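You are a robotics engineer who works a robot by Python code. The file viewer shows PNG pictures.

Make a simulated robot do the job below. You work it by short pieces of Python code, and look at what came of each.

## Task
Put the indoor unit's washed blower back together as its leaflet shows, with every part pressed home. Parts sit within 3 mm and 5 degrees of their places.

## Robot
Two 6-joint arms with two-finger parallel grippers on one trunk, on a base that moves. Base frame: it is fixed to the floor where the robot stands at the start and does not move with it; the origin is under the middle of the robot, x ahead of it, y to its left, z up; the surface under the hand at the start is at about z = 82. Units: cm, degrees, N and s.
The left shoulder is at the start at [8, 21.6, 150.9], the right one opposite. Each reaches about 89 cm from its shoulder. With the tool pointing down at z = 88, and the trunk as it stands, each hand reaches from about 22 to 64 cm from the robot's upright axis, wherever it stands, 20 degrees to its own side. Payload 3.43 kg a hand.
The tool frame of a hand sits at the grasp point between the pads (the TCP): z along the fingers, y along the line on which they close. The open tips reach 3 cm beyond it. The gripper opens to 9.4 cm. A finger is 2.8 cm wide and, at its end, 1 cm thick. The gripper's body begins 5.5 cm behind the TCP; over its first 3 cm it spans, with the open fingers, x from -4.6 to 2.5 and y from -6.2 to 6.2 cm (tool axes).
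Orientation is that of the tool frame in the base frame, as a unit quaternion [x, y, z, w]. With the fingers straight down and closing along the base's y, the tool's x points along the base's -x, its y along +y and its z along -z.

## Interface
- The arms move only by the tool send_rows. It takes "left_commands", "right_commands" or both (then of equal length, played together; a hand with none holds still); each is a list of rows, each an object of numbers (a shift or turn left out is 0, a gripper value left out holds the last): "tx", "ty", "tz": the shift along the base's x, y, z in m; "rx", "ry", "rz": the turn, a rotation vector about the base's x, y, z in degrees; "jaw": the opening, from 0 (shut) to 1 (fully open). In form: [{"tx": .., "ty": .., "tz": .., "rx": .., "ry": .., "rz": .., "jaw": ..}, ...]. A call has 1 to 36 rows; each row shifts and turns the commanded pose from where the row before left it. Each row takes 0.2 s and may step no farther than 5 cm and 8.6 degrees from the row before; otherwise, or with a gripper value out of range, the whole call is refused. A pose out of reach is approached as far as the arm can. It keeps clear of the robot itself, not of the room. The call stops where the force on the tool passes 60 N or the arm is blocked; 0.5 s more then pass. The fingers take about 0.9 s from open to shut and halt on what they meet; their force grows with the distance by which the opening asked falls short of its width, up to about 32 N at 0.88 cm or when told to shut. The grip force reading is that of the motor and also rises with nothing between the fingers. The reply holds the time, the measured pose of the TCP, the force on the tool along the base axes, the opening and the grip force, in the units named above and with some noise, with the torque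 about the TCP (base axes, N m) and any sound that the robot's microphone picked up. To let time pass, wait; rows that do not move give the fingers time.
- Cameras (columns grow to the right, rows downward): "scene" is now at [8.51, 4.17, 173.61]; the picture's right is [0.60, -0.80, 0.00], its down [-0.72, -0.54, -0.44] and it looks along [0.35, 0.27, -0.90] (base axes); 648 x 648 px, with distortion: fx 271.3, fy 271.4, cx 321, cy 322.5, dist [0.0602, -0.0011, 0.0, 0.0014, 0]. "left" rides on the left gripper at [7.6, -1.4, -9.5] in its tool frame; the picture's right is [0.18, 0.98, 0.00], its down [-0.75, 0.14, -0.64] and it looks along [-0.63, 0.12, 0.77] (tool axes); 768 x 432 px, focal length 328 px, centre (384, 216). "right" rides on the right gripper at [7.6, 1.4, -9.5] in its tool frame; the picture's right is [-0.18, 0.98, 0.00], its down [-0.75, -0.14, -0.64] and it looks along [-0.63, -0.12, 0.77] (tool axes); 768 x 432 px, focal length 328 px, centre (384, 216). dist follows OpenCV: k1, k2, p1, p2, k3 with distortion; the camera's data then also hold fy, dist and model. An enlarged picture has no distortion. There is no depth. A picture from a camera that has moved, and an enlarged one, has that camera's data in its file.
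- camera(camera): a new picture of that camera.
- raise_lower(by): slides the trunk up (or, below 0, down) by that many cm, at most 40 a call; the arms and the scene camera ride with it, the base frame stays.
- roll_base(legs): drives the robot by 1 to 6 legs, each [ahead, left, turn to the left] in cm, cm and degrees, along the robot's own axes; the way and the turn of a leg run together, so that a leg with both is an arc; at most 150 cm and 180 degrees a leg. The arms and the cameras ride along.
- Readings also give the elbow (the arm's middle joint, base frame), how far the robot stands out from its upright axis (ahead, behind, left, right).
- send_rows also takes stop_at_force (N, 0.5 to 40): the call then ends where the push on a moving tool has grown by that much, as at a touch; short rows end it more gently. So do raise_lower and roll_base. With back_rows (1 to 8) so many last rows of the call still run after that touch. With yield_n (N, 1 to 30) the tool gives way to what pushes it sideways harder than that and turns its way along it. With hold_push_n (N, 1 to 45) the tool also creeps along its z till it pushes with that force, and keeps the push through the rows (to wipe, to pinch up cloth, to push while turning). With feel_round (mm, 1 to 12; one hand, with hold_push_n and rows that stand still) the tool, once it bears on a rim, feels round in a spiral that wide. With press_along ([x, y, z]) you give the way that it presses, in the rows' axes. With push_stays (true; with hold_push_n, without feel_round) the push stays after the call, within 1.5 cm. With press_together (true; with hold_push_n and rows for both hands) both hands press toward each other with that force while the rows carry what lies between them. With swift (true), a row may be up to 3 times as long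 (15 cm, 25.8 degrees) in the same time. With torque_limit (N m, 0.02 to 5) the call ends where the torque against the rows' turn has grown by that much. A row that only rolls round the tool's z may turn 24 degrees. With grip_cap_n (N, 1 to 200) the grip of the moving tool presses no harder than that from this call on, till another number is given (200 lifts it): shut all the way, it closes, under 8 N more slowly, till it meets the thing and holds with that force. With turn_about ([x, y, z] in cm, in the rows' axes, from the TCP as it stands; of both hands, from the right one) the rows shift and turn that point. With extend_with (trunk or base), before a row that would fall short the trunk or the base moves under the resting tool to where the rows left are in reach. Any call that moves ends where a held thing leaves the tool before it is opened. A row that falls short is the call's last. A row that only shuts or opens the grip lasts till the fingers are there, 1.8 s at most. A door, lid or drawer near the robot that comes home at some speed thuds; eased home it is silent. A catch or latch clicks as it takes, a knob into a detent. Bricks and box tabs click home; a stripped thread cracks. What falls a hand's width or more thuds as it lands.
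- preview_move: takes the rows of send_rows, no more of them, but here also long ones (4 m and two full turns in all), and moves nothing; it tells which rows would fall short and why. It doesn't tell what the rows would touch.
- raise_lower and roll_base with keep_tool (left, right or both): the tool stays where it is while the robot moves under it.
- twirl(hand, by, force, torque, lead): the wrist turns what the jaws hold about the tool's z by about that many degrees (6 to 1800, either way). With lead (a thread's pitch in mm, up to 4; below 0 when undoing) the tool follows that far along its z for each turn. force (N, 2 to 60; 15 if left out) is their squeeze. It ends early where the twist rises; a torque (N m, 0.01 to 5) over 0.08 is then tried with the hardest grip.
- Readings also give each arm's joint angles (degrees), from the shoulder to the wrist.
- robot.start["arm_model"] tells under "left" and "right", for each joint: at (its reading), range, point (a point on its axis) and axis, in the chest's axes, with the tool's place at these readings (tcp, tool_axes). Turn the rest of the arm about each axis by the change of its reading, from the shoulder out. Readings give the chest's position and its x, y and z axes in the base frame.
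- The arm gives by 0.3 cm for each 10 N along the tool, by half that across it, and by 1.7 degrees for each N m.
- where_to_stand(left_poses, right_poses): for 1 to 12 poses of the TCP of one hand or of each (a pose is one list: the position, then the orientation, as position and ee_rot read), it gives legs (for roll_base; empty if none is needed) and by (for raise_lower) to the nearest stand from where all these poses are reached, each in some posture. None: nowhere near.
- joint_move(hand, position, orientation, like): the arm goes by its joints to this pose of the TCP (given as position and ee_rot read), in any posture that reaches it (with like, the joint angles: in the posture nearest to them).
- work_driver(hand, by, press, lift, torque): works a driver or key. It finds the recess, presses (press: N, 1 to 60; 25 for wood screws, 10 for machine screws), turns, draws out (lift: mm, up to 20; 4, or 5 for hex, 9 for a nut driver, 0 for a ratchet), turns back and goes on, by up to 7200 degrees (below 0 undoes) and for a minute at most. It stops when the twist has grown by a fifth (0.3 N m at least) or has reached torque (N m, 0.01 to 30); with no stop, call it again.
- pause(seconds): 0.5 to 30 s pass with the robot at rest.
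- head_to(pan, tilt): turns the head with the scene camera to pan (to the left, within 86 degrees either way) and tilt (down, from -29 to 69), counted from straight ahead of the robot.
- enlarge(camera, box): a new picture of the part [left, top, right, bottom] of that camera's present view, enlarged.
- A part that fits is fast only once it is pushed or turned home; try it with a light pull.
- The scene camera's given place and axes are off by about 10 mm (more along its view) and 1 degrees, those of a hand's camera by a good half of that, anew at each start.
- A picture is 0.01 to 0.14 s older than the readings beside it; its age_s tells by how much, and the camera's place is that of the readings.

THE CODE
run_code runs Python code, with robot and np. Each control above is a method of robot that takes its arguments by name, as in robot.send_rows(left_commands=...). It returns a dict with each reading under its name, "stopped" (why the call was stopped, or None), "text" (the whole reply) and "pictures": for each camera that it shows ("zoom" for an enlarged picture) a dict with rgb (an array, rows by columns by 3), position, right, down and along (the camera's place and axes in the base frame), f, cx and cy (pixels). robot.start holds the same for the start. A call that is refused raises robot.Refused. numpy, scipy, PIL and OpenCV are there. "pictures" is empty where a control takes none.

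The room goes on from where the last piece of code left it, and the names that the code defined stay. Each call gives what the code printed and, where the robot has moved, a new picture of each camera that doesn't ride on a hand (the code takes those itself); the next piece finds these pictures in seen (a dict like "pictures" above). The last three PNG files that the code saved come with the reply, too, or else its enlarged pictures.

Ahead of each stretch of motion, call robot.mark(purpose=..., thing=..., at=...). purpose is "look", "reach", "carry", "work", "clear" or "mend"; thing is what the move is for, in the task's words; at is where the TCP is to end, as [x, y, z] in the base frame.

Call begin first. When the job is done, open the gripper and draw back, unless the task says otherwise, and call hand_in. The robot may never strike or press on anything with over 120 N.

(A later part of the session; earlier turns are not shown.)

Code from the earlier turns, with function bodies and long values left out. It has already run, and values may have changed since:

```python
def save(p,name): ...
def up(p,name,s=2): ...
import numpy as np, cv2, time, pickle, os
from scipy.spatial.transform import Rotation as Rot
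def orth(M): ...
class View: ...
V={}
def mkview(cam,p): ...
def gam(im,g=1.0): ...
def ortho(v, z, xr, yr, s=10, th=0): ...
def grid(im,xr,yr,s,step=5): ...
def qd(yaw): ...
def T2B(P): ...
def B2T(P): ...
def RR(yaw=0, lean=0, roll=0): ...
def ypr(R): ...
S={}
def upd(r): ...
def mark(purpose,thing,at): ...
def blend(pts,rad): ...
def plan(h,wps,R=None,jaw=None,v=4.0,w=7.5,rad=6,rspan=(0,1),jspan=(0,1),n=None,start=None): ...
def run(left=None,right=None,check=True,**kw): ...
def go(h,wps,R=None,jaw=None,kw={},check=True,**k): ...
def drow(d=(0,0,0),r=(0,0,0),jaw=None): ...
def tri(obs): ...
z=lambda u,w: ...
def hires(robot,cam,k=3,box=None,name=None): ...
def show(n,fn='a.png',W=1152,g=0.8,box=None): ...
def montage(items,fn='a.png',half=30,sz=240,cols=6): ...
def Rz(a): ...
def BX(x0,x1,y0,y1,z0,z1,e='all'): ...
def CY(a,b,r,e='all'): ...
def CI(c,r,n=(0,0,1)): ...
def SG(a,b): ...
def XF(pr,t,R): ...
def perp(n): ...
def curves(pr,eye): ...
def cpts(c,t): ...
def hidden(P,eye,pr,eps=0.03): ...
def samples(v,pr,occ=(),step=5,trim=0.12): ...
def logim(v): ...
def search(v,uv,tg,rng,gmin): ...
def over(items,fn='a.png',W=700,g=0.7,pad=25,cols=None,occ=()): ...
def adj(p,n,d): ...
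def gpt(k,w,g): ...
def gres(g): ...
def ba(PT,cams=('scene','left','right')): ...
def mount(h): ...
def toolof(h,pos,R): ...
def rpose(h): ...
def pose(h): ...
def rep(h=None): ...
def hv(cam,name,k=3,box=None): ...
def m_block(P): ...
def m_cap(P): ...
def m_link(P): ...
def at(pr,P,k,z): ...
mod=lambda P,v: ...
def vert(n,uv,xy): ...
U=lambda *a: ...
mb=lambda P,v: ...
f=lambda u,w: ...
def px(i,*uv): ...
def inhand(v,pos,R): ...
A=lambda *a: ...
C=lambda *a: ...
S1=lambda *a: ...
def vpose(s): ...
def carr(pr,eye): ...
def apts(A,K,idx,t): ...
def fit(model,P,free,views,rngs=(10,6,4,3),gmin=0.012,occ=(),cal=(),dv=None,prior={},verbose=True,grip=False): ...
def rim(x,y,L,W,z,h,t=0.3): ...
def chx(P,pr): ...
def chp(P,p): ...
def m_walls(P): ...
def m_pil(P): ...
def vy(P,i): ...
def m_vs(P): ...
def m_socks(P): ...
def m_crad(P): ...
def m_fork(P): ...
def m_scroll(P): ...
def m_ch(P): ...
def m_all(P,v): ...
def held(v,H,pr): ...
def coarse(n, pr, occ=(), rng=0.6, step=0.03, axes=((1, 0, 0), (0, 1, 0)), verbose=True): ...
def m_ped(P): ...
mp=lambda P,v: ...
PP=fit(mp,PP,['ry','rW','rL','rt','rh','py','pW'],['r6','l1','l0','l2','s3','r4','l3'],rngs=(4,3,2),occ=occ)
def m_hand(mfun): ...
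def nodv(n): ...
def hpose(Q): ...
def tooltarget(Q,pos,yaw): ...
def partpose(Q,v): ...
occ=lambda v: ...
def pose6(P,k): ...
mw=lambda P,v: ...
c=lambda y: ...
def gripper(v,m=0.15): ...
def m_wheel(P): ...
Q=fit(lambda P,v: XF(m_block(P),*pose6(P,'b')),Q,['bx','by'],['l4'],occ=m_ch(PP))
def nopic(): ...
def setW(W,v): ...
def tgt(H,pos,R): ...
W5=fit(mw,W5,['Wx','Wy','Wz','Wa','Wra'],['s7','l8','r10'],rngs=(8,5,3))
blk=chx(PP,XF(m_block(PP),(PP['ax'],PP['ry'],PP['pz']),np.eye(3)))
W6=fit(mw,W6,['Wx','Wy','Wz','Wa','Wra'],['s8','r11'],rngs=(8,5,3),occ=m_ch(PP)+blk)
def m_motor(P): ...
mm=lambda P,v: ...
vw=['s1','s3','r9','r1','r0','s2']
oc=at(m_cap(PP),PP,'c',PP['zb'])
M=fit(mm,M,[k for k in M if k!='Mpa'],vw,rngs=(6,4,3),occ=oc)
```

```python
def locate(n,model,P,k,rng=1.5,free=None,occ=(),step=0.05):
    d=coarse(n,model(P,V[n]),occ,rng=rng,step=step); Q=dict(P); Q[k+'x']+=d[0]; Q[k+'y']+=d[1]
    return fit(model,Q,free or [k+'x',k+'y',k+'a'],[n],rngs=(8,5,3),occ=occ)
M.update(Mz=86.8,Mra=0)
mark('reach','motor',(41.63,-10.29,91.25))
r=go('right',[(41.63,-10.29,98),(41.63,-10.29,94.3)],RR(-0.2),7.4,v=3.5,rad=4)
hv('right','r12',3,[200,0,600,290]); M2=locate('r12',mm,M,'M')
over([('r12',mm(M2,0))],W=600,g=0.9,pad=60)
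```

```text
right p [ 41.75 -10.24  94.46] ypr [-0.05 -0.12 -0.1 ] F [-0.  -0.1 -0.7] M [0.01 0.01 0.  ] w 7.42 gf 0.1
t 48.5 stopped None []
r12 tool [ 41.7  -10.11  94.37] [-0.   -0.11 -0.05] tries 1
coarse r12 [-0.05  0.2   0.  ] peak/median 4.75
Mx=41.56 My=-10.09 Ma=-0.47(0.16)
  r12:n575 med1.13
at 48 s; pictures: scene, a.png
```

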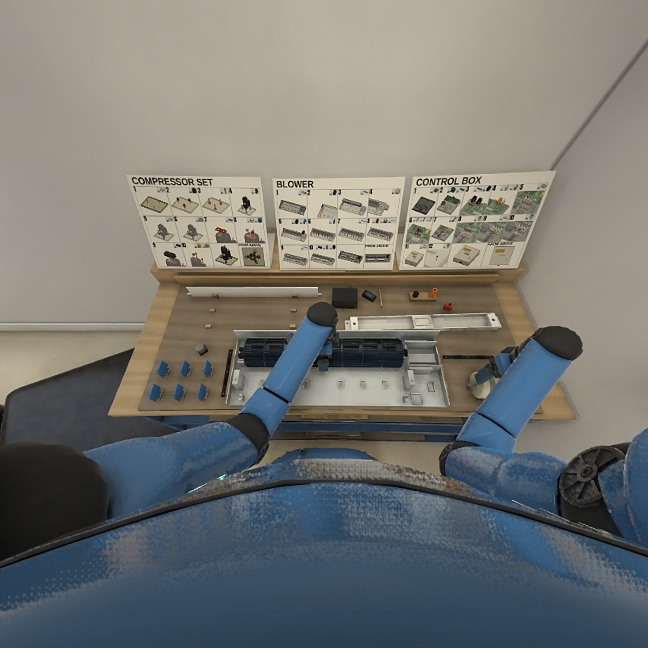

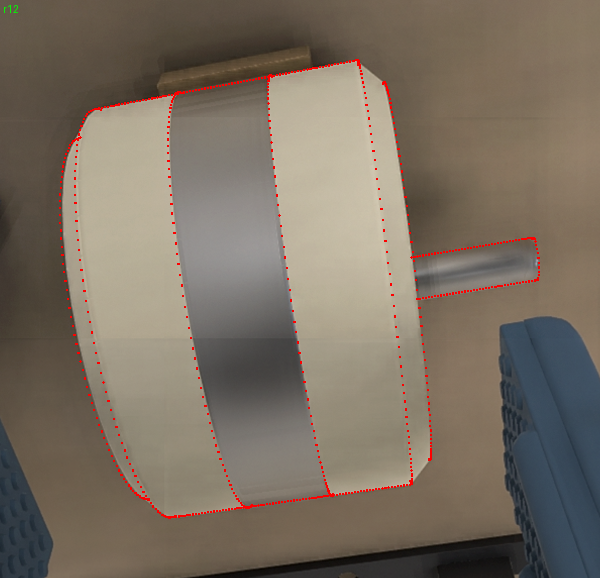

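```python
r=run(right=plan('right',(41.56,-10.09,91.3),RR(-0.4),6.6,v=1.5)+[drow(jaw=0),drow()])
hv('right','r13',3,[200,0,600,290]); M3=locate('r13',mm,M2,'M')
over([('r13',mm(M3,0))],W=600,g=0.9,pad=60)
```

```text
right p [ 41.52 -10.25  91.49] ypr [-0.84 -0.02 -0.23] F [ 1.8 -0.3 -0.1] M [ 0.03 -0.01 -0.01] w 5.39 gf 31.8
t 50.8 stopped None []
r13 tool [ 41.64 -10.19  91.26] [-0.87  0.06 -0.03] tries 1
coarse r13 [ 0.15 -0.1   0.  ] peak/median 4.21
Mx=41.71 My=-10.20 Ma=-0.54(0.14)
  r13:n497 med1.32
at 51 s; pictures: scene, a.png
```

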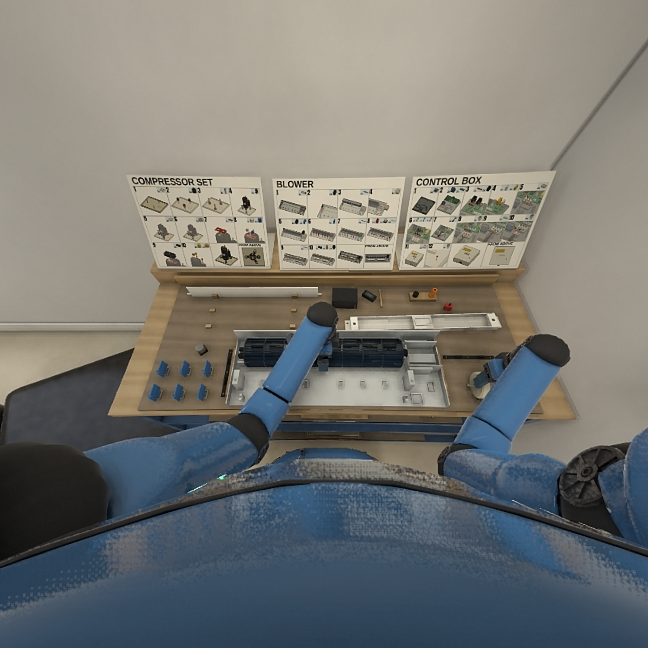

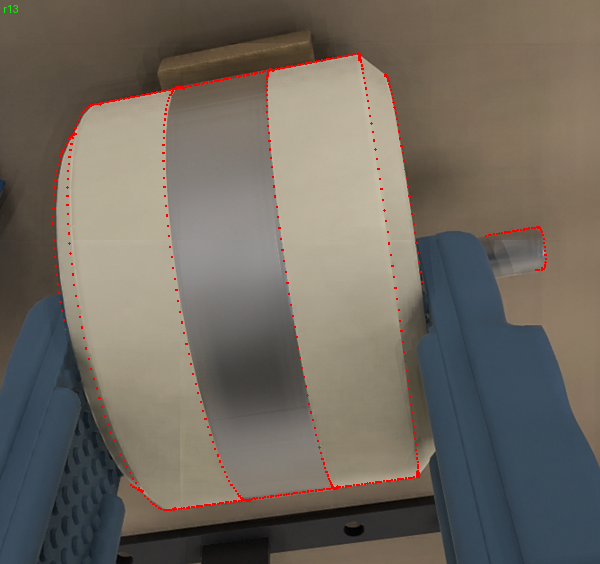

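```python
def setpose(P,k,v,H):
    p=v.tool[0]+v.tool[1]@H[0]; e=Rot.from_matrix(v.tool[1]@H[1]).as_euler('ZYX',degrees=True); P=dict(P); P.update({k+'x':p[0],k+'y':p[1],k+'z':p[2],k+'a':e[0],k+'pa':e[1],k+'ra':e[2]}); print('pred',p.round(2),e.round(2)); return P
HM=inhand(V['r13'],*pose6(M3,'M'))
pm=chp(PP,(PP['ax'],5.4,88.8)); pt,Rt=tgt(HM,pm,Rz(PP['Ca'])); print(pm,pt,ypr(Rt))
mark('carry','motor',pt)
r=go('right',[(41.64,-10.19,98.6),(pt[0],pt[1],98.3),pt+[0,0,2.6]],Rt,v=3.0,rad=[3.5,2.5])
hv('right','r14',3); v=V['r14']
M4=setpose(M3,'M',v,HM); M4=fit(mm,M4,['Mx','My','Mz','Ma','Mra'],['r14'],rngs=(8,5,3))
wheel=mw(W6,0)
mc=lambda P,v: chx(P,m_crad(P)+m_walls(P)+m_pil(P))
Q2=locate('r14',mc,PP,'C',rng=0.5,free=['Cx','Cy'],occ=mm(M4,0)+wheel,step=0.03); print('axis here',chp(Q2,(PP['ax'],5.4,88.8)))
over([('r14',mm(M4,0)+mc(Q2,0)+wheel,(50,7,89),9)],W=900,g=0.9)
```

```text
[50.955  5.357 88.8  ] [50.882  5.37  93.259] [-0.768  0.061 -0.032]
right p [50.82  5.32 95.87] ypr [-0.84 -0.02 -0.23] F [ 0.  -0.3 -8.7] M [ 0.03 -0.02 -0.01] w 5.39 gf 32.3
t 53.6 stopped None []
r14 tool [50.76  5.3  95.84] [-0.93  0.06 -0.08] tries 1
pred [50.84  5.28 91.38] [-0.6   0.   -0.05]
Mx=50.87 My=5.29 Mz=91.27 Ma=-0.57(0.17) Mra=0.20(0.22)
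  r14:n490 med0.57
coarse r14 [-0.02  0.07  0.  ] peak/median 2.06
Cx=-0.10 Cy=0.06
  r14:n1046 med0.80
axis here [50.934  5.427 88.8  ]
at 54 s; pictures: scene, a.png
```

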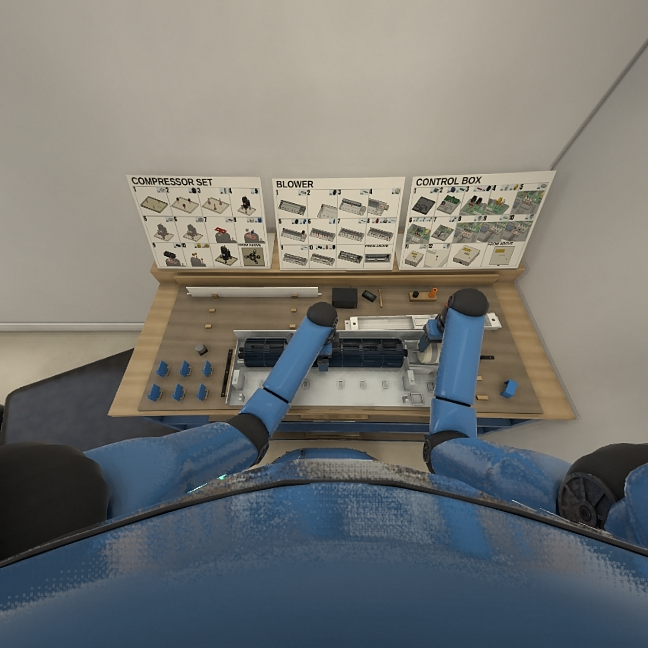

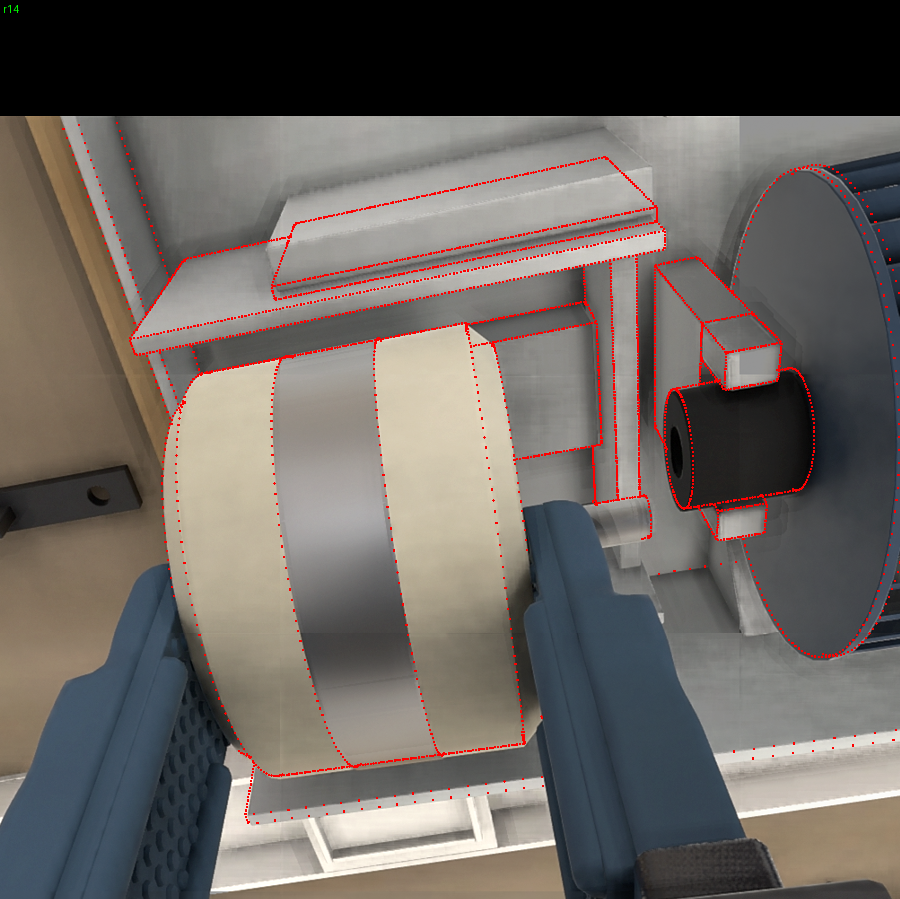

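```python
r=run(right=[drow((0.07,0.1,-0.45))]+[drow((0,0,-0.45))]*4+[drow((0,0,-0.2))]*3,stop_at_force=7)
hv('right','r15',3,[200,0,768,330]); v=V['r15']
HM=inhand(V['r14'],*pose6(M4,'M'))
M5=setpose(M4,'M',v,HM); M5=fit(mm,M5,['Mx','My','Mz','Ma','Mra'],['r15'],rngs=(8,5,3),occ=mc(PP,0))
Q2=fit(mc,PP,['Cx','Cy','Cz'],['r15'],occ=mm(M5,0)+wheel); print('axis here',chp(Q2,(PP['ax'],5.4,88.8)))
W7=fit(mw,W6,['Wx','Wy','Wz'],['r15'],occ=mm(M5,0)+mc(Q2,0),rngs=(6,4,3))
over([('r15',mm(M5,0)+mc(Q2,0)+mw(W7,0),(51,10.5,89),3.5)],W=700,g=0.7)
```

```text
right p [50.96  5.42 93.38] ypr [-0.84  0.09 -0.24] F [-0.8 -0.1 -1.5] M [0.02 0.03 0.01] w 5.39 gf 31.4
t 55.4 stopped None []
r15 tool [50.94  5.44 93.21] [-0.86  0.12 -0.16] tries 1
pred [51.06  5.42 88.64] [-0.5  -0.06  0.12]
Mx=51.08 My=5.42 Mz=88.67 Ma=-0.13(0.17) Mra=-0.11(0.21)
  r15:n408 med0.69
Cx=-0.03 Cy=0.10 Cz=-0.08
  r15:n1188 med0.84
axis here [51.001  5.467 88.718]
Wx=51.27 Wy=37.68 Wz=88.89
  r15:n348 med0.55
at 55 s; pictures: scene, a.png
```

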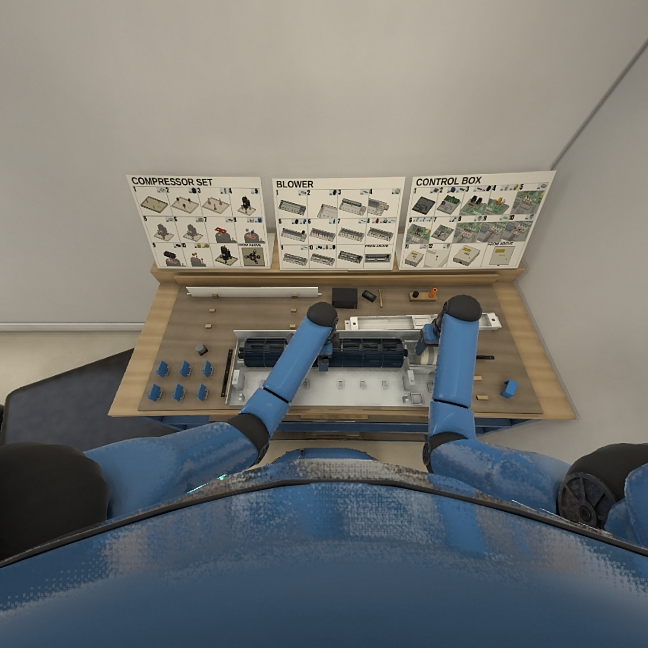

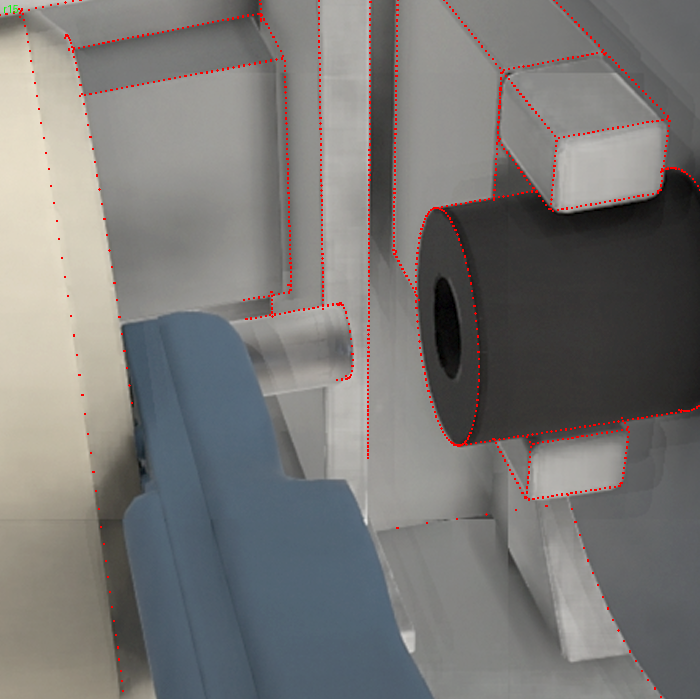

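```python
mark('work','motor',(50.96,7.9,93.3))
r=run(right=[drow((-0.02,0.35,0.2))]+[drow((0.003,0.35,0))]*7,stop_at_force=12); rep('left')
hv('right','r16',3,[200,0,768,330]); v=V['r16']
HM=inhand(V['r15'],*pose6(M5,'M'))
M6=setpose(M5,'M',v,HM); M6=fit(mm,M6,['Mx','My','Mz','Ma','Mra'],['r16'],rngs=(8,5,3),occ=mc(PP,0)+wheel)
Q2=fit(mc,PP,['Cx','Cy','Cz'],['r16'],occ=mm(M6,0)+wheel); print('motor home',chp(Q2,(PP['ax'],PP['sy0']-M['mL']/2,88.8)))
W7=fit(mw,W6,['Wx','Wy','Wz'],['r16'],occ=mm(M6,0)+mc(Q2,0),rngs=(6,4,3))
over([('r16',mm(M6,0)+mc(Q2,0)+mw(W7,0),(51,9,89),6)],W=700,g=0.7)
```

```text
right p [50.9   7.92 93.4 ] ypr [-0.73  0.18 -0.59] F [ 1.  -6.2 -7. ] M [-0.34 -0.01 -0.14] w 5.39 gf 31.8
t 57.4 stopped None []
left p [51.3  37.53 90.43] ypr [-90.62   0.4   -0.12] F [-1.9  4.8 12.3] M [-0.02  0.04 -0.02] w 9.26 gf 25.3
t 57.4 stopped None []
r16 tool [50.95  7.88 93.35] [-0.73  0.15 -0.52] tries 1
pred [51.09  7.84 88.82] [-0.01 -0.08 -0.47]
Mx=51.12 My=7.83 Mz=88.80 Ma=-0.27(0.22) Mra=-0.33(0.28)
  r16:n411 med0.49
Cx=0.00 Cy=-0.02 Cz=0.04
  r16:n1059 med0.87
motor home [51.053  7.808 88.842]
Wx=51.22 Wy=37.70 Wz=88.98
  r16:n219 med1.10
at 57 s; pictures: scene, a.png
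```

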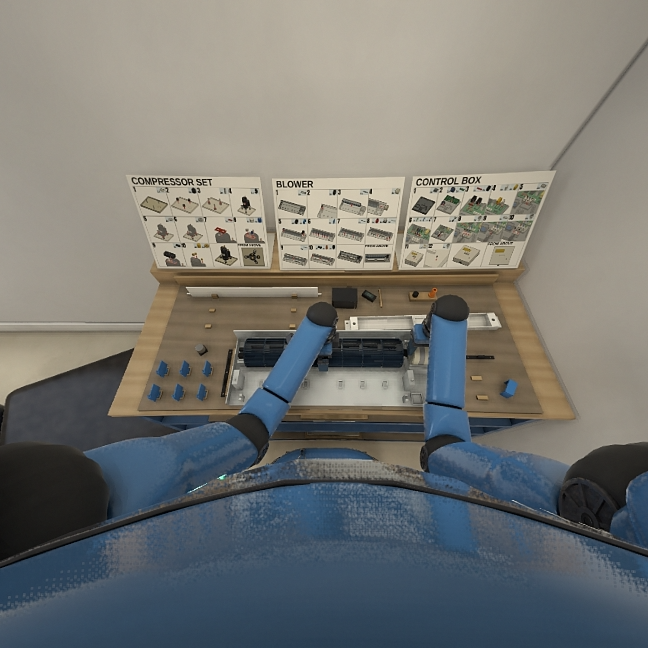

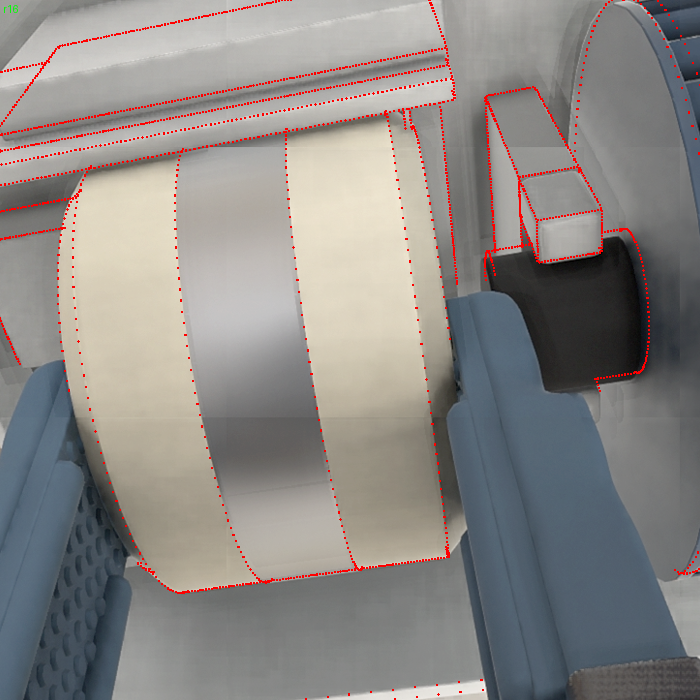

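```python
r=run(right=[drow((0,0.15,0)),drow((0,0.15,0)),drow(),drow()],check=False); rep('left'); print(S['right_mean force'],S['left_mean force'])
hv('right','r17',3,[200,0,768,330]); v=V['r17']
M7=setpose(M6,'M',v,HM); M7=fit(mm,M7,['Mx','My','Mz','Ma','Mra'],['r17'],rngs=(8,5,3),occ=mc(PP,0)+wheel)
Q2=fit(mc,PP,['Cx','Cy','Cz'],['r17'],occ=mm(M7,0)+wheel); print('motor home',chp(Q2,(PP['ax'],PP['sy0']-M['mL']/2,88.8)))
nopic()
```

```text
right p [50.86  8.03 93.44] ypr [-0.73  0.14 -1.05] F [  0.  -11.3  -3.5] M [-0.58  0.05  0.04] w 5.39 gf 32.3
t 58.3 stopped None []
left p [51.3  37.51 90.43] ypr [-90.62   0.41   0.05] F [ 0.   3.9 11.4] M [-0.02  0.   -0.06] w 9.26 gf 25.1
t 58.3 stopped None []
[1.88, -11.01, -3.94] [-1.05, 3.88, 11.65]
r17 tool [50.87  8.06 93.25] [-0.74  0.2  -1.27] tries 1
pred [51.02  7.96 88.71] [-0.01 -0.12 -1.22]
Mx=51.04 My=7.95 Mz=88.70 Ma=-0.26(0.22) Mra=-1.08(0.28)
  r17:n380 med0.42
Cx=-0.08 Cy=0.08 Cz=-0.07
  r17:n1048 med0.78
motor home [50.976  7.904 88.728]
at 58 s; pictures: scene, n.png
```

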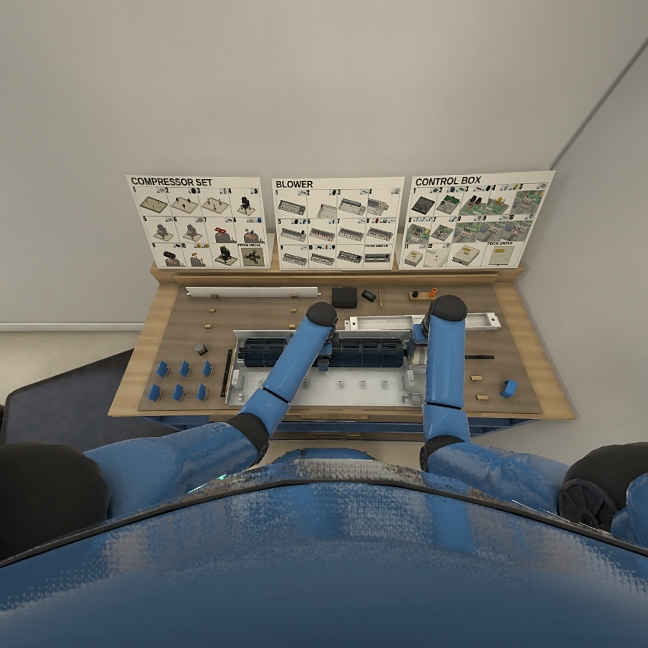

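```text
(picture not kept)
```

```python
mark('clear','motor',(50.9,7.8,97))
r=run(left=[drow((0,0.08,0.4)),drow(jaw=9.4),drow()],right=[drow((0,-0.5,-0.08)),drow(jaw=6.4),drow()],check=False,grip_cap_n=200)
pl=pose('left')[0]; pr=pose('right')[0]
mark('reach','bearing cap',(41.2,-18.07,87.3))
Ll=plan('left',[(pl[0],pl[1],99.0),(52,65,101),(55,90,104)],RR(0),v=4,rad=[2.5,15],rspan=(0.15,1))
Rr=plan('right',[(pr[0],pr[1],98),(41.25,-18.05,96),(41.25,-18.05,91.0)],RR(-124.8),5.9,v=3.5,w=8.2,rad=[2.5,4],rspan=(0.1,0.95),jspan=(0.3,1))
print(len(Ll),len(Rr))
r=run(left=Ll,right=Rr)
hv('right','r18',3,[200,0,600,290]); hv('scene','s9',6,[190,275,480,410])
mcap=lambda P,v: XF(m_cap(P),*pose6(P,'c'))
PP['cz']=PP['zb']
Q=locate('r18',mcap,PP,'c'); Q=fit(mcap,Q,['cx','cy','ca','cL','cW','cH','cT'],['r18','s3','s1','r0','r1'],rngs=(6,4,3)); Q1=fit(mcap,Q,['cx','cy','ca'],['r18'],rngs=(4,3))
over([('r18',mcap(Q1,0))],W=600,g=0.9,pad=60); show('s9','b.png',1500)
```

```text
left p [51.3  37.59 90.18] ypr [-90.62   0.37  -0.44] F [2.6 0.7 1.7] M [-0.02 -0.04  0.01] w 9.37 gf 0.0
right p [50.94  8.   93.2 ] ypr [-0.73  0.23 -0.02] F [ 0.6 -0.7 -0.7] M [ 0.04 -0.01 -0.02] w 6.37 gf 0.0
t 59.3 stopped None []
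18 21
Traceback (most recent call last):
  File "code59", line 9, in <module>
    r=run(left=Ll,right=Rr)
RuntimeError: left hand would fall short: row 8, 10 (row 8: joint 5 at its end (1 is at the shoulder); short by 2.0 cm and 3.0 degrees; another posture of the arm reaches the last pose; with extend_with the robot looks for a place from which the rows are in reach)
at 59 s; pictures: scene
```

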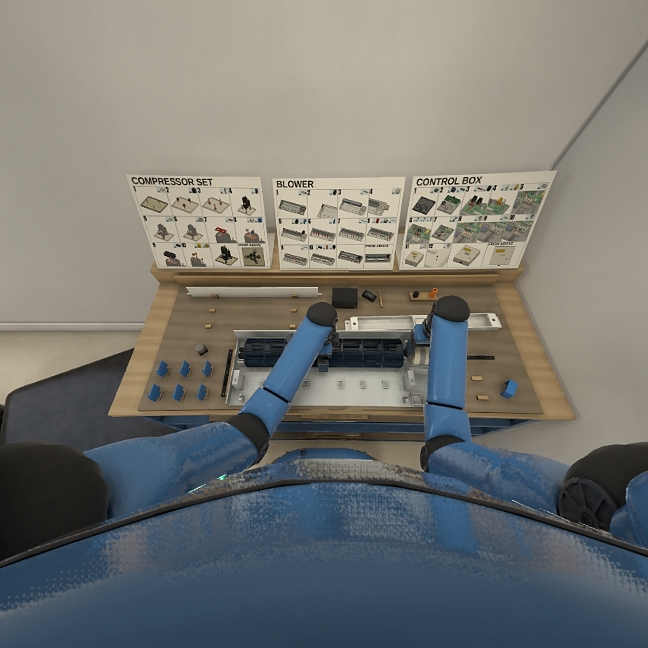

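```python
Ll=plan('left',[(pl[0]+0.07,pl[1],91.2),(pl[0]+0.07,pl[1],98.7),(54,72,99),(55,90,103.5)],RR(0),v=3.5,rad=[0.3,2.2,10],rspan=(0.18,1))
print(len(Ll),len(Rr))
r=run(left=Ll,right=Rr)
hv('right','r18',3,[200,0,600,290]); hv('scene','s9',6,[190,275,480,410])
mcap=lambda P,v: XF(m_cap(P),*pose6(P,'c'))
PP['cz']=PP['zb']
Q=locate('r18',mcap,PP,'c'); Q=fit(mcap,Q,['cx','cy','ca','cL','cW','cH','cT'],['r18','s3','s1','r0','r1'],rngs=(6,4,3)); Q1=fit(mcap,Q,['cx','cy','ca'],['r18'],rngs=(4,3))
over([('r18',mcap(Q1,0))],W=600,g=0.9,pad=60); show('s9','b.png',1500)
```

```text
20 21
left p [ 55.05  90.09 103.51] ypr [-0.16  0.01  0.11] F [-0.3  0.6 -0.3] M [-0.01  0.03 -0.03] w 9.37 gf 0.1
right p [ 41.13 -18.15  90.95] ypr [-124.84   -0.1     0.06] F [ 0.7 -0.3  0.9] M [ 0.01  0.01 -0.03] w 5.97 gf 0.1
t 63.7 stopped None []
r18 tool [ 41.15 -18.1   90.86] [-124.86   -0.07   -0.05] tries 1
coarse r18 [0.1 0.2 0. ] peak/median 4.90
cx=41.40 cy=-17.82 ca=-34.69(0.30)
  r18:n272 med0.54
cx=41.32 cy=-17.92 ca=-34.61(0.25) cL=4.52 cW=2.37 cH=3.17 cT=0.29
  r18:n235 med0.61 s3:n115 med0.30 s1:n138 med0.42 r0:n67 med1.46 r1:n97 med0.34
cx=41.32 cy=-17.92 ca=-34.71(0.31)
  r18:n235 med0.45
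at 64 s; pictures: scene, a.png, b.png
```

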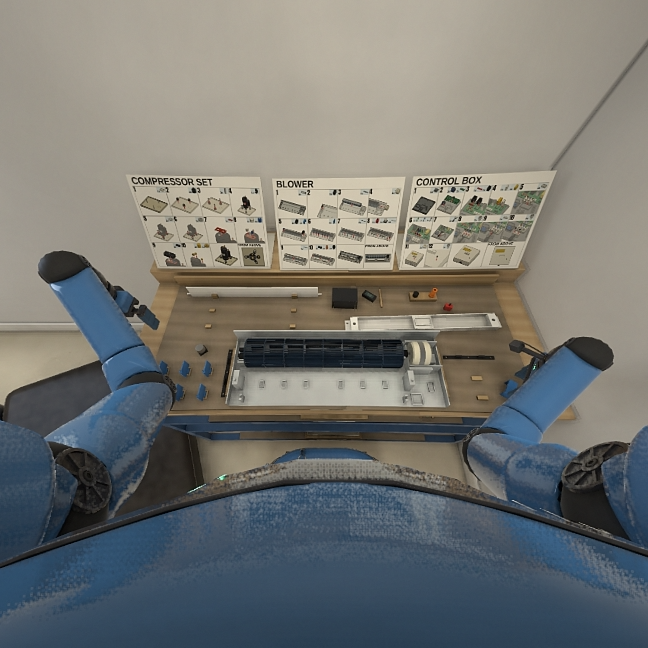

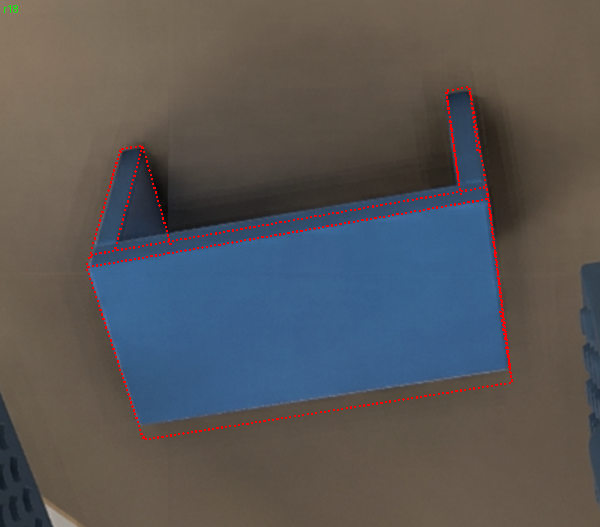

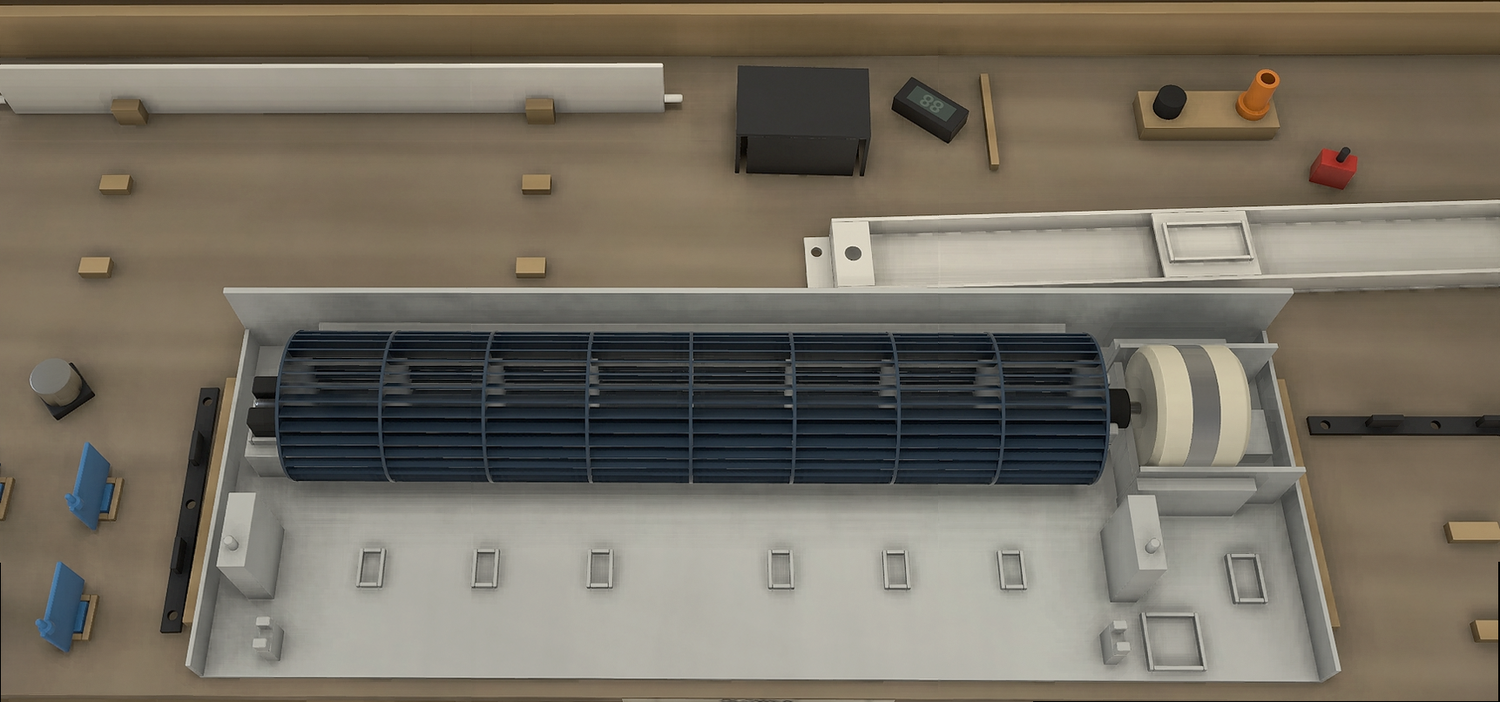

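```python
PP.update(cW=2.2,cL=4.5,cH=3.2,cT=0.29,cx=41.40,cy=-17.82,ca=-34.7)
g=np.array([41.40,-17.82,87.3])+0.25*np.array([0.569,0.822,0])
r=go('right',g,RR(-124.7),5.5,v=1.5)
hv('right','r19',3,[250,40,506,184]); Q=locate('r19',mcap,PP,'c'); off=V['r19'].tool[1].T@(np.array([Q['cx'],Q['cy'],83])-V['r19'].tool[0]); print(off)
if abs(off[1])<0.25 and abs(off[0]+0.25)<0.4:
    r=run(right=[drow(jaw=0),drow()],check=False)
    hv('right','r20',3,[250,40,560,260]); Q=locate('r20',mcap,Q,'c',rng=0.5)
    HC=inhand(V['r20'],*pose6(Q,'c')); print(HC[0])
    over([('r20',mcap(Q,0))],W=500,g=0.9,pad=60)
```

```text
right p [ 41.55 -17.63  87.4 ] ypr [-124.84   -0.1     0.06] F [-0.6  0.2  0. ] M [ 0.02  0.01 -0.03] w 5.51 gf 0.0
t 64.9 stopped None []
r19 tool [ 41.59 -17.64  87.36] [-124.75   -0.09   -0.07] tries 1
coarse r19 [-0.05 -0.05 -0.  ] peak/median 3.91
cx=41.38 cy=-17.87 ca=-33.42(0.32)
  r19:n132 med0.76
[-0.324 -0.036  4.36 ]
right p [ 41.59 -17.63  87.42] ypr [-124.84   -0.1     0.06] F [-0.2  0.4  0.9] M [-0.01  0.   -0.01] w 4.46 gf 31.6
t 66.1 stopped None []
r20 tool [ 41.63 -17.64  87.38] [-124.75   -0.06   -0.07] tries 1
coarse r20 [ 0.05 -0.1   0.  ] peak/median 1.87
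cx=41.40 cy=-17.97 ca=-34.47(0.32)
  r20:n255 med0.44
[-0.409  0.002  4.362]
at 66 s; pictures: scene, a.png
```

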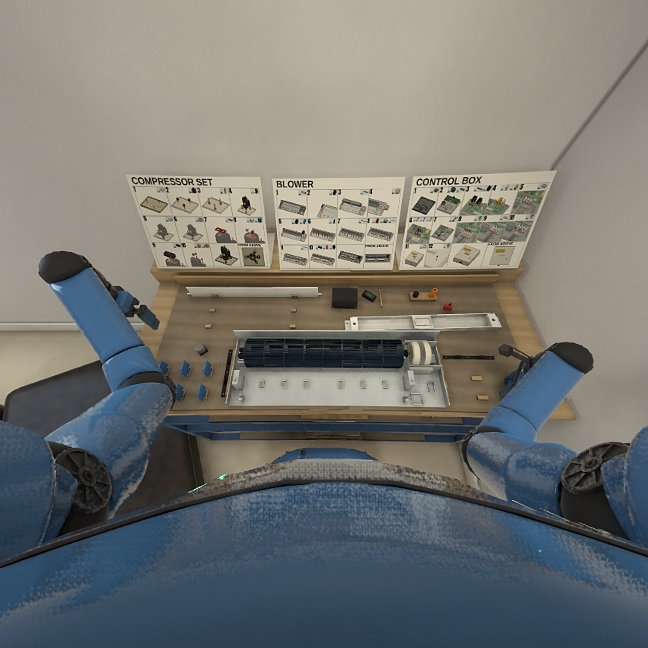

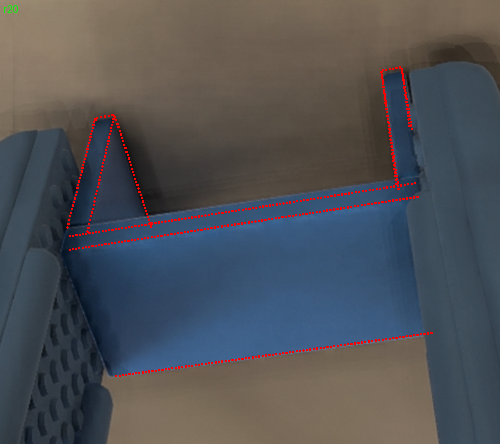

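```python
pc=chp(PP,(PP['ax'],63.5,PP['pz'])); pt,Rt=tgt(HC,pc,Rz(PP['Ca'])); print(pc,pt,ypr(Rt))
mark('carry','bearing cap',pt)
r=go('right',[(41.63,-17.64,98.6),(48,30,98.7),pt+[0,0,10.3]],Rt,v=4.6,rad=[9,15],rspan=(0.08,1))
r=upd(robot.raise_lower(by=-7.5)); rep()
hv('right','r21',3); v=V['r21']
Q=setpose(Q,'c',v,HC); Q=fit(mcap,Q,['cx','cy'],['r21'],rngs=(5,3))
mpb=lambda P,v: chx(P,m_ped(P)+XF(m_block(P),(P['ax'],P['ry'],P['pz']),np.eye(3)))
Q2=locate('r21',mpb,PP,'C',rng=0.5,free=['Cx','Cy'],occ=mcap(Q,0),step=0.03); print('home',chp(Q2,(PP['ax'],63.5,PP['pz'])))
over([('r21',mcap(Q,0)+mpb(Q2,0))],W=700,g=0.8,pad=90)
```

```text
[51.396 63.455 86.98 ] [51.405 63.859 91.343] [-90.719  -0.06   -0.073]
right p [ 51.18  63.99 101.69] ypr [-90.78  -0.07   0.09] F [-0.1  0.  -0.2] M [ 0.01 -0.02 -0.03] w 4.46 gf 32.2
t 70.9 stopped None []
left p [55.02 89.95 96.03] ypr [-0.27  0.13  0.22] F [-0.8 -0.   0.8] M [0.02 0.02 0.  ] w 9.37 gf 0.0
right p [51.26 64.02 94.27] ypr [-90.78   0.01   0.16] F [ 0.8 -0.2 -0.2] M [ 0.02  0.02 -0.01] w 4.46 gf 32.3
t 72.4 stopped None []
r21 tool [51.31 63.98 94.1 ] [-90.72   0.03   0.08] tries 1
pred [51.31 63.57 89.74] [-0.44 -0.16 -0.09]
cx=51.31 cy=63.55
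  r21:n254 med0.68
coarse r21 [-0.02 -0.02 -0.  ] peak/median 1.79
Cx=-0.10 Cy=-0.04
  r21:n731 med0.86
home [51.376 63.423 86.98 ]
at 72 s; pictures: scene, a.png
```

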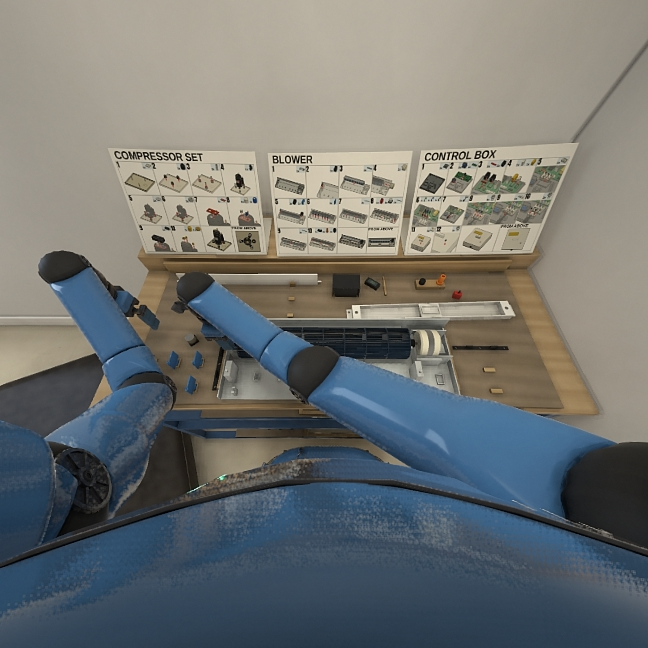

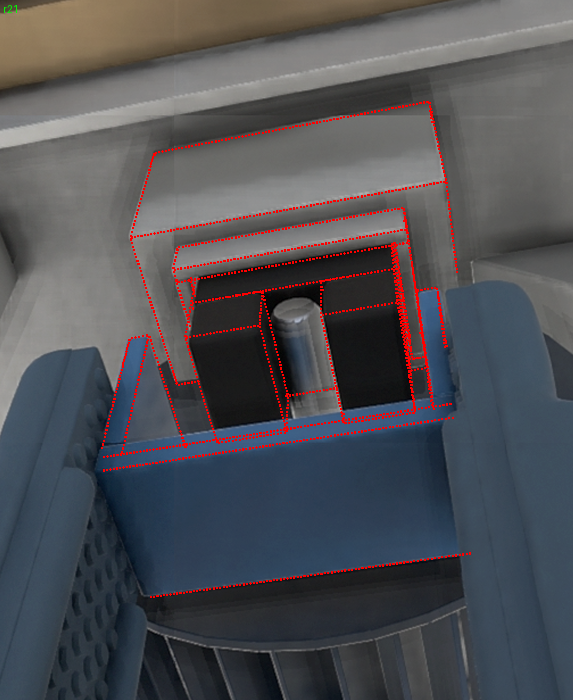

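```python
r=run(right=[drow((0.07,-0.14,-0.45))]+[drow((0,0,-0.45))]*4+[drow((0,0,-0.25))]*4,stop_at_force=6)
hv('right','r22',3,[250,40,560,260]); v=V['r22']
Q=setpose(Q,'c',v,HC); Q=fit(mcap,Q,['cx','cy'],['r22'],rngs=(5,3),occ=mpb(PP,0))
Q2=fit(mpb,PP,['Cx','Cy'],['r22'],occ=mcap(Q,0)); print('home',chp(Q2,(PP['ax'],63.5,PP['pz'])))
over([('r22',mcap(Q,0)+mpb(Q2,0))],W=600,g=0.8,pad=60)
```

```text
right p [51.39 63.78 91.36] ypr [-90.78  -0.07   0.09] F [-0.3  0.5  0.3] M [ 0.02 -0.   -0.02] w 4.46 gf 32.1
t 74.8 stopped stopped in row 9 (right hand): the force on the tool changed by as much as was asked; the commanded pose now lies on the row's line, as far along as the tool got ["stopped in row 9 (right hand): the force on the tool changed by as much as was asked; the commanded pose now lies on the row's line, as far along as the tool got"]
r22 tool [51.45 63.87 91.31] [-90.74   0.     0.01] tries 1
pred [51.44 63.46 86.95] [-0.45 -0.08 -0.06]
cx=51.44 cy=63.44
  r22:n219 med0.60
Cx=0.00 Cy=0.02
  r22:n585 med0.67
home [51.475 63.489 86.98 ]
at 75 s; pictures: scene, a.png
```

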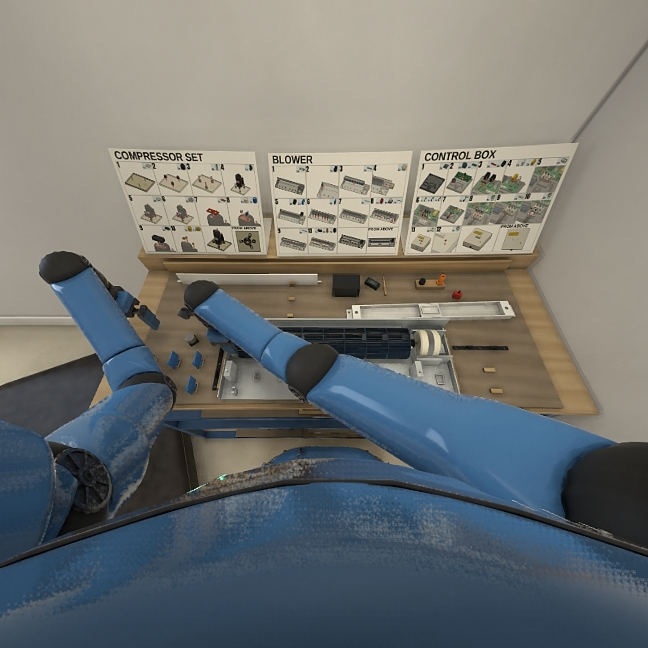

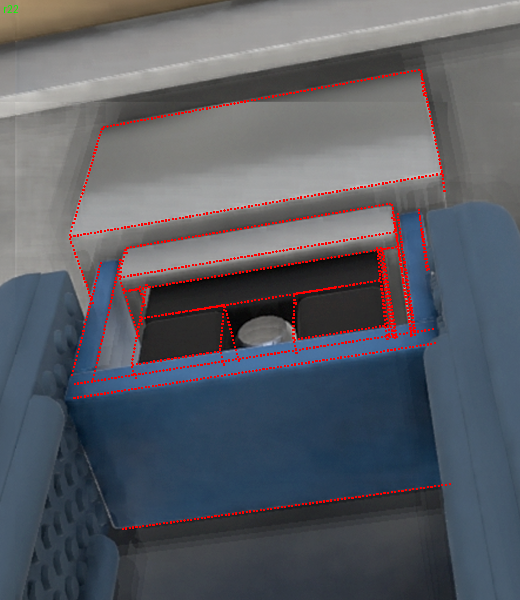

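```python
mark('work','bearing cap',(51.4,63.8,91.3))
r=run(right=[drow()]*7,hold_push_n=22,check=False); f=S['right_force'][2]; print(pose('right')[0])
up_=f/23+0.25
r=run(right=[drow((0,0,up_/3))]*3+[drow()]*2,check=False); print(S['right_mean force'],pose('right')[0])
```

```text
right p [51.39 63.77 91.35] ypr [-90.78  -0.07   0.09] F [-2.4 -3.4 22.7] M [-0.19  0.27  0.  ] w 4.46 gf 32.3
t 76.4 stopped None ['heard: snap']
[51.448 63.855 91.3  ]
right p [51.41 63.74 91.37] ypr [-90.78  -0.07   0.09] F [ 1.6  0.1 -3.5] M [ 0.04 -0.01  0.  ] w 4.46 gf 32.1
t 77.5 stopped None []
[1.87, 0.07, -3.21] [51.479 63.836 91.324]
at 78 s; pictures: scene
```

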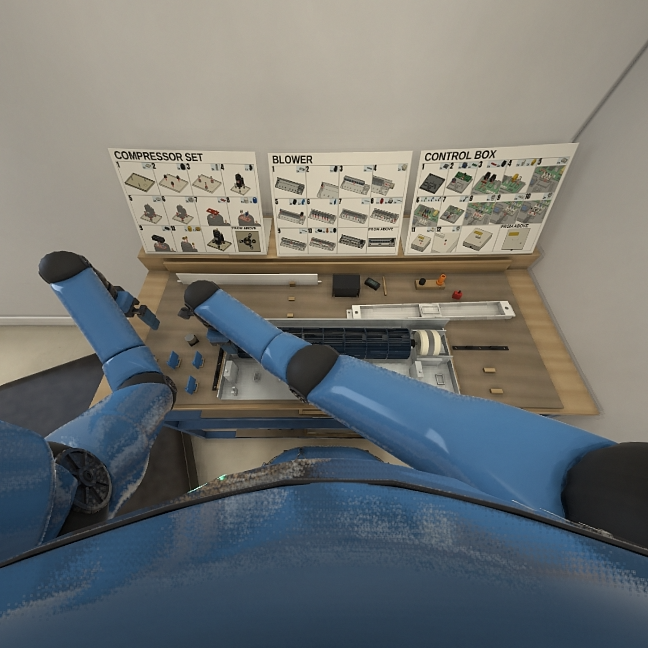

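```python
mark('clear','bearing cap',(51.4,63.8,98.5))
r=run(right=[drow((0,0,-0.1),jaw=5.5),drow()],check=False)
r=upd(robot.raise_lower(by=7.2)); rep('right')
mark('reach','motor',(51.0,2.3,89.95))
r=go('right',[(51.0,1.0,98.0),(51.0,2.3,89.95)],RR(-90.4,-12),0.0,v=4.6,rad=3.5,rspan=(0.1,0.9),jspan=(0,0.7))
hv('right','r23',3); v=V['r23']
M8=dict(M7); M8.update(zip(['Mx','My','Mz'],chp(PP,(PP['ax'],PP['sy0']-M['mL']/2,88.8)))); M8.update(Mra=0,Ma=-0.4,Mpa=0)
M8=fit(mm,M8,['Mx','My','Mz','Ma','Mra'],['s9'],rngs=(5,3),occ=mc(PP,0)+wheel)
W8=fit(mw,W6,['Wx','Wy','Wa'],['s9'],occ=m_ch(PP),rngs=(5,3))
over([('r23',mm(M8,0)+mc(PP,0),(51,5,90),8)],W=700,g=0.8)
```

```text
right p [51.4  63.78 91.43] ypr [-90.78  -0.07   0.09] F [-0.2  1.2  0.3] M [ 0.01 -0.    0.01] w 5.47 gf 0.1
t 78.8 stopped None []
right p [51.36 63.79 98.74] ypr [-90.78  -0.07   0.09] F [0.3 1.3 0. ] M [-0.02 -0.01  0.03] w 5.47 gf 0.1
t 80.2 stopped None []
right p [50.92  2.26 89.95] ypr [-90.17 -12.    -0.13] F [ 0.8 -0.  -0.7] M [-0.04  0.05  0.02] w 0.0 gf 24.7
t 84.2 stopped None []
r23 tool [51.04  2.21 89.88] [-90.19 -11.93   0.01] tries 1
Mx=51.07(0.28) My=7.74(0.25) Mz=88.52(0.59) Ma=-0.16(0.84) Mra=0.27(1.22)
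  s9:n208 med0.15
Wx=51.12(0.03) Wy=37.65 Wa=-0.57(0.10)
  s9:n721 med0.16
at 84 s; pictures: scene, a.png
```

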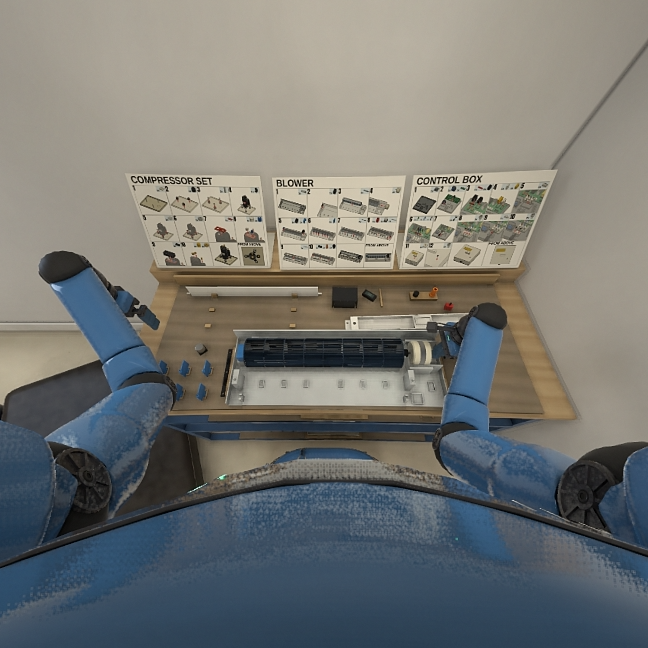

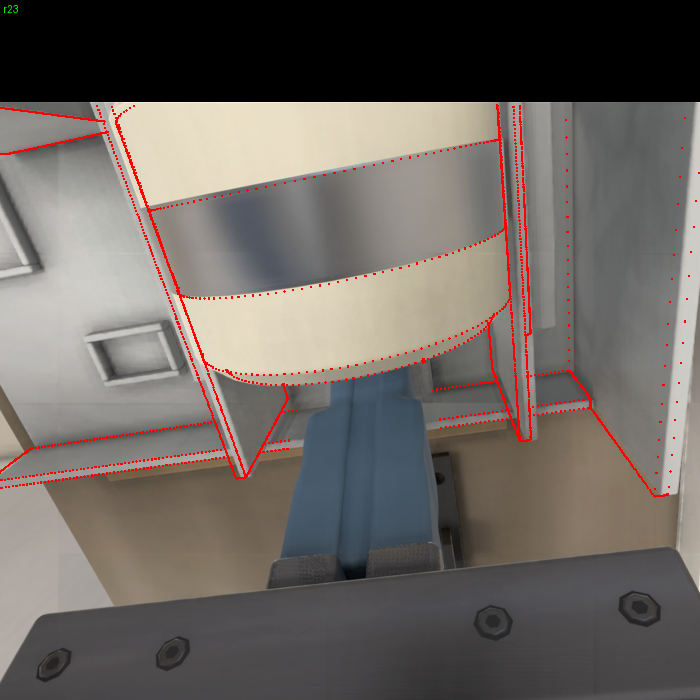

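```python
mark('work','motor',(51.0,3.2,89.95))
r=run(right=[drow((0,0.3,0))]*4+[drow((0,0.15,0))]*6,stop_at_force=26); print(pose('right')[0])
```

```text
right p [50.98  3.34 90.18] ypr [-90.4  -10.49   0.2 ] F [ -0.2 -25.   -0.5] M [-0.64 -0.01 -0.02] w 0.0 gf 24.7
t 86.4 stopped None []
[51.061  3.383 89.976]
at 86 s; pictures: scene
```

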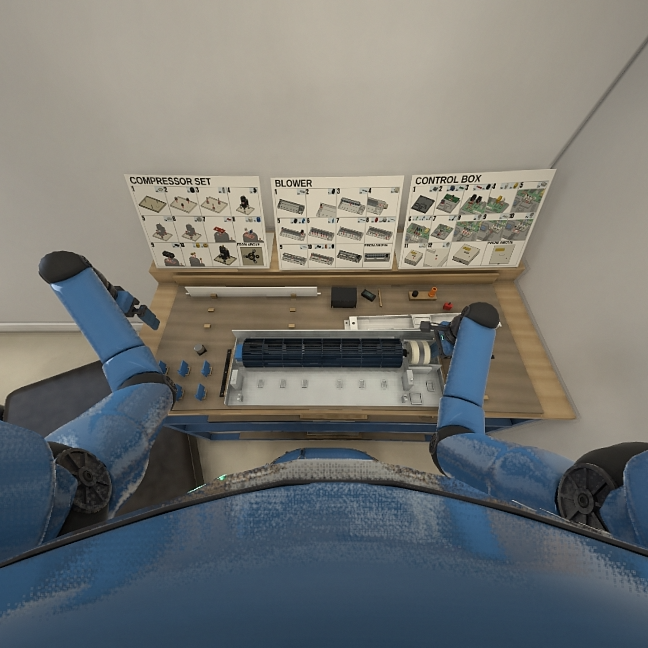

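```python
k9=V['s9'].rgb.shape[1]/1500; S9=lambda *a: np.array(a,float).squeeze()*k9
for a,b in [((738,66),(198,40)),((870,69),(329,95)),((871,138),(289,161)),((736,134),(154,102)),((735,172),(155,157)),((864,176),(281,208))]:
    print(*tri([('s9',S9(a)),('s1',S1(b))]))
def m_cov(P):
    # local x along the long side; local -y = closed side
    L,Wd,H,t=P['oL_'],P['oW_'],P['oH_'],P['oT_']
    return [BX(-L/2,L/2,-Wd/2,Wd/2,H-t,H),BX(-L/2,-L/2+t,-Wd/2,Wd/2,0,H-t,'notop'),BX(L/2-t,L/2,-Wd/2,Wd/2,0,H-t,'notop'),
            BX(-P['oP_']/2,P['oP_']/2,-Wd/2,-Wd/2+t,P['oB_'],H-t,'notop')]
mo=lambda P,v: XF(m_cov(P),*pose6(P,'O'))
O=dict(oL_=9.0,oW_=6.3,oH_=5.6,oT_=0.3,oP_=7.4,oB_=0.0,Ox=75.3,Oy=29.7,Oz=83.02,Oa=-91.5)
over([(n,mo(O,0)) for n in ['s1','s9','r0','r9','r6','r4']],W=500,g=0.5,cols=3)
```

```text
[77.72  34.23  87.787] [0.002 0.002]
[77.1   24.989 88.101] [0.025 0.025]
[71.662 25.23  87.654] [0.062 0.062]
[71.918 34.483 87.902] [0.073 0.073]
[72.122 34.449 82.523] [0.083 0.083]
[71.33  25.3   83.325] [0.039 0.039]
at 86 s; pictures: a.png
```

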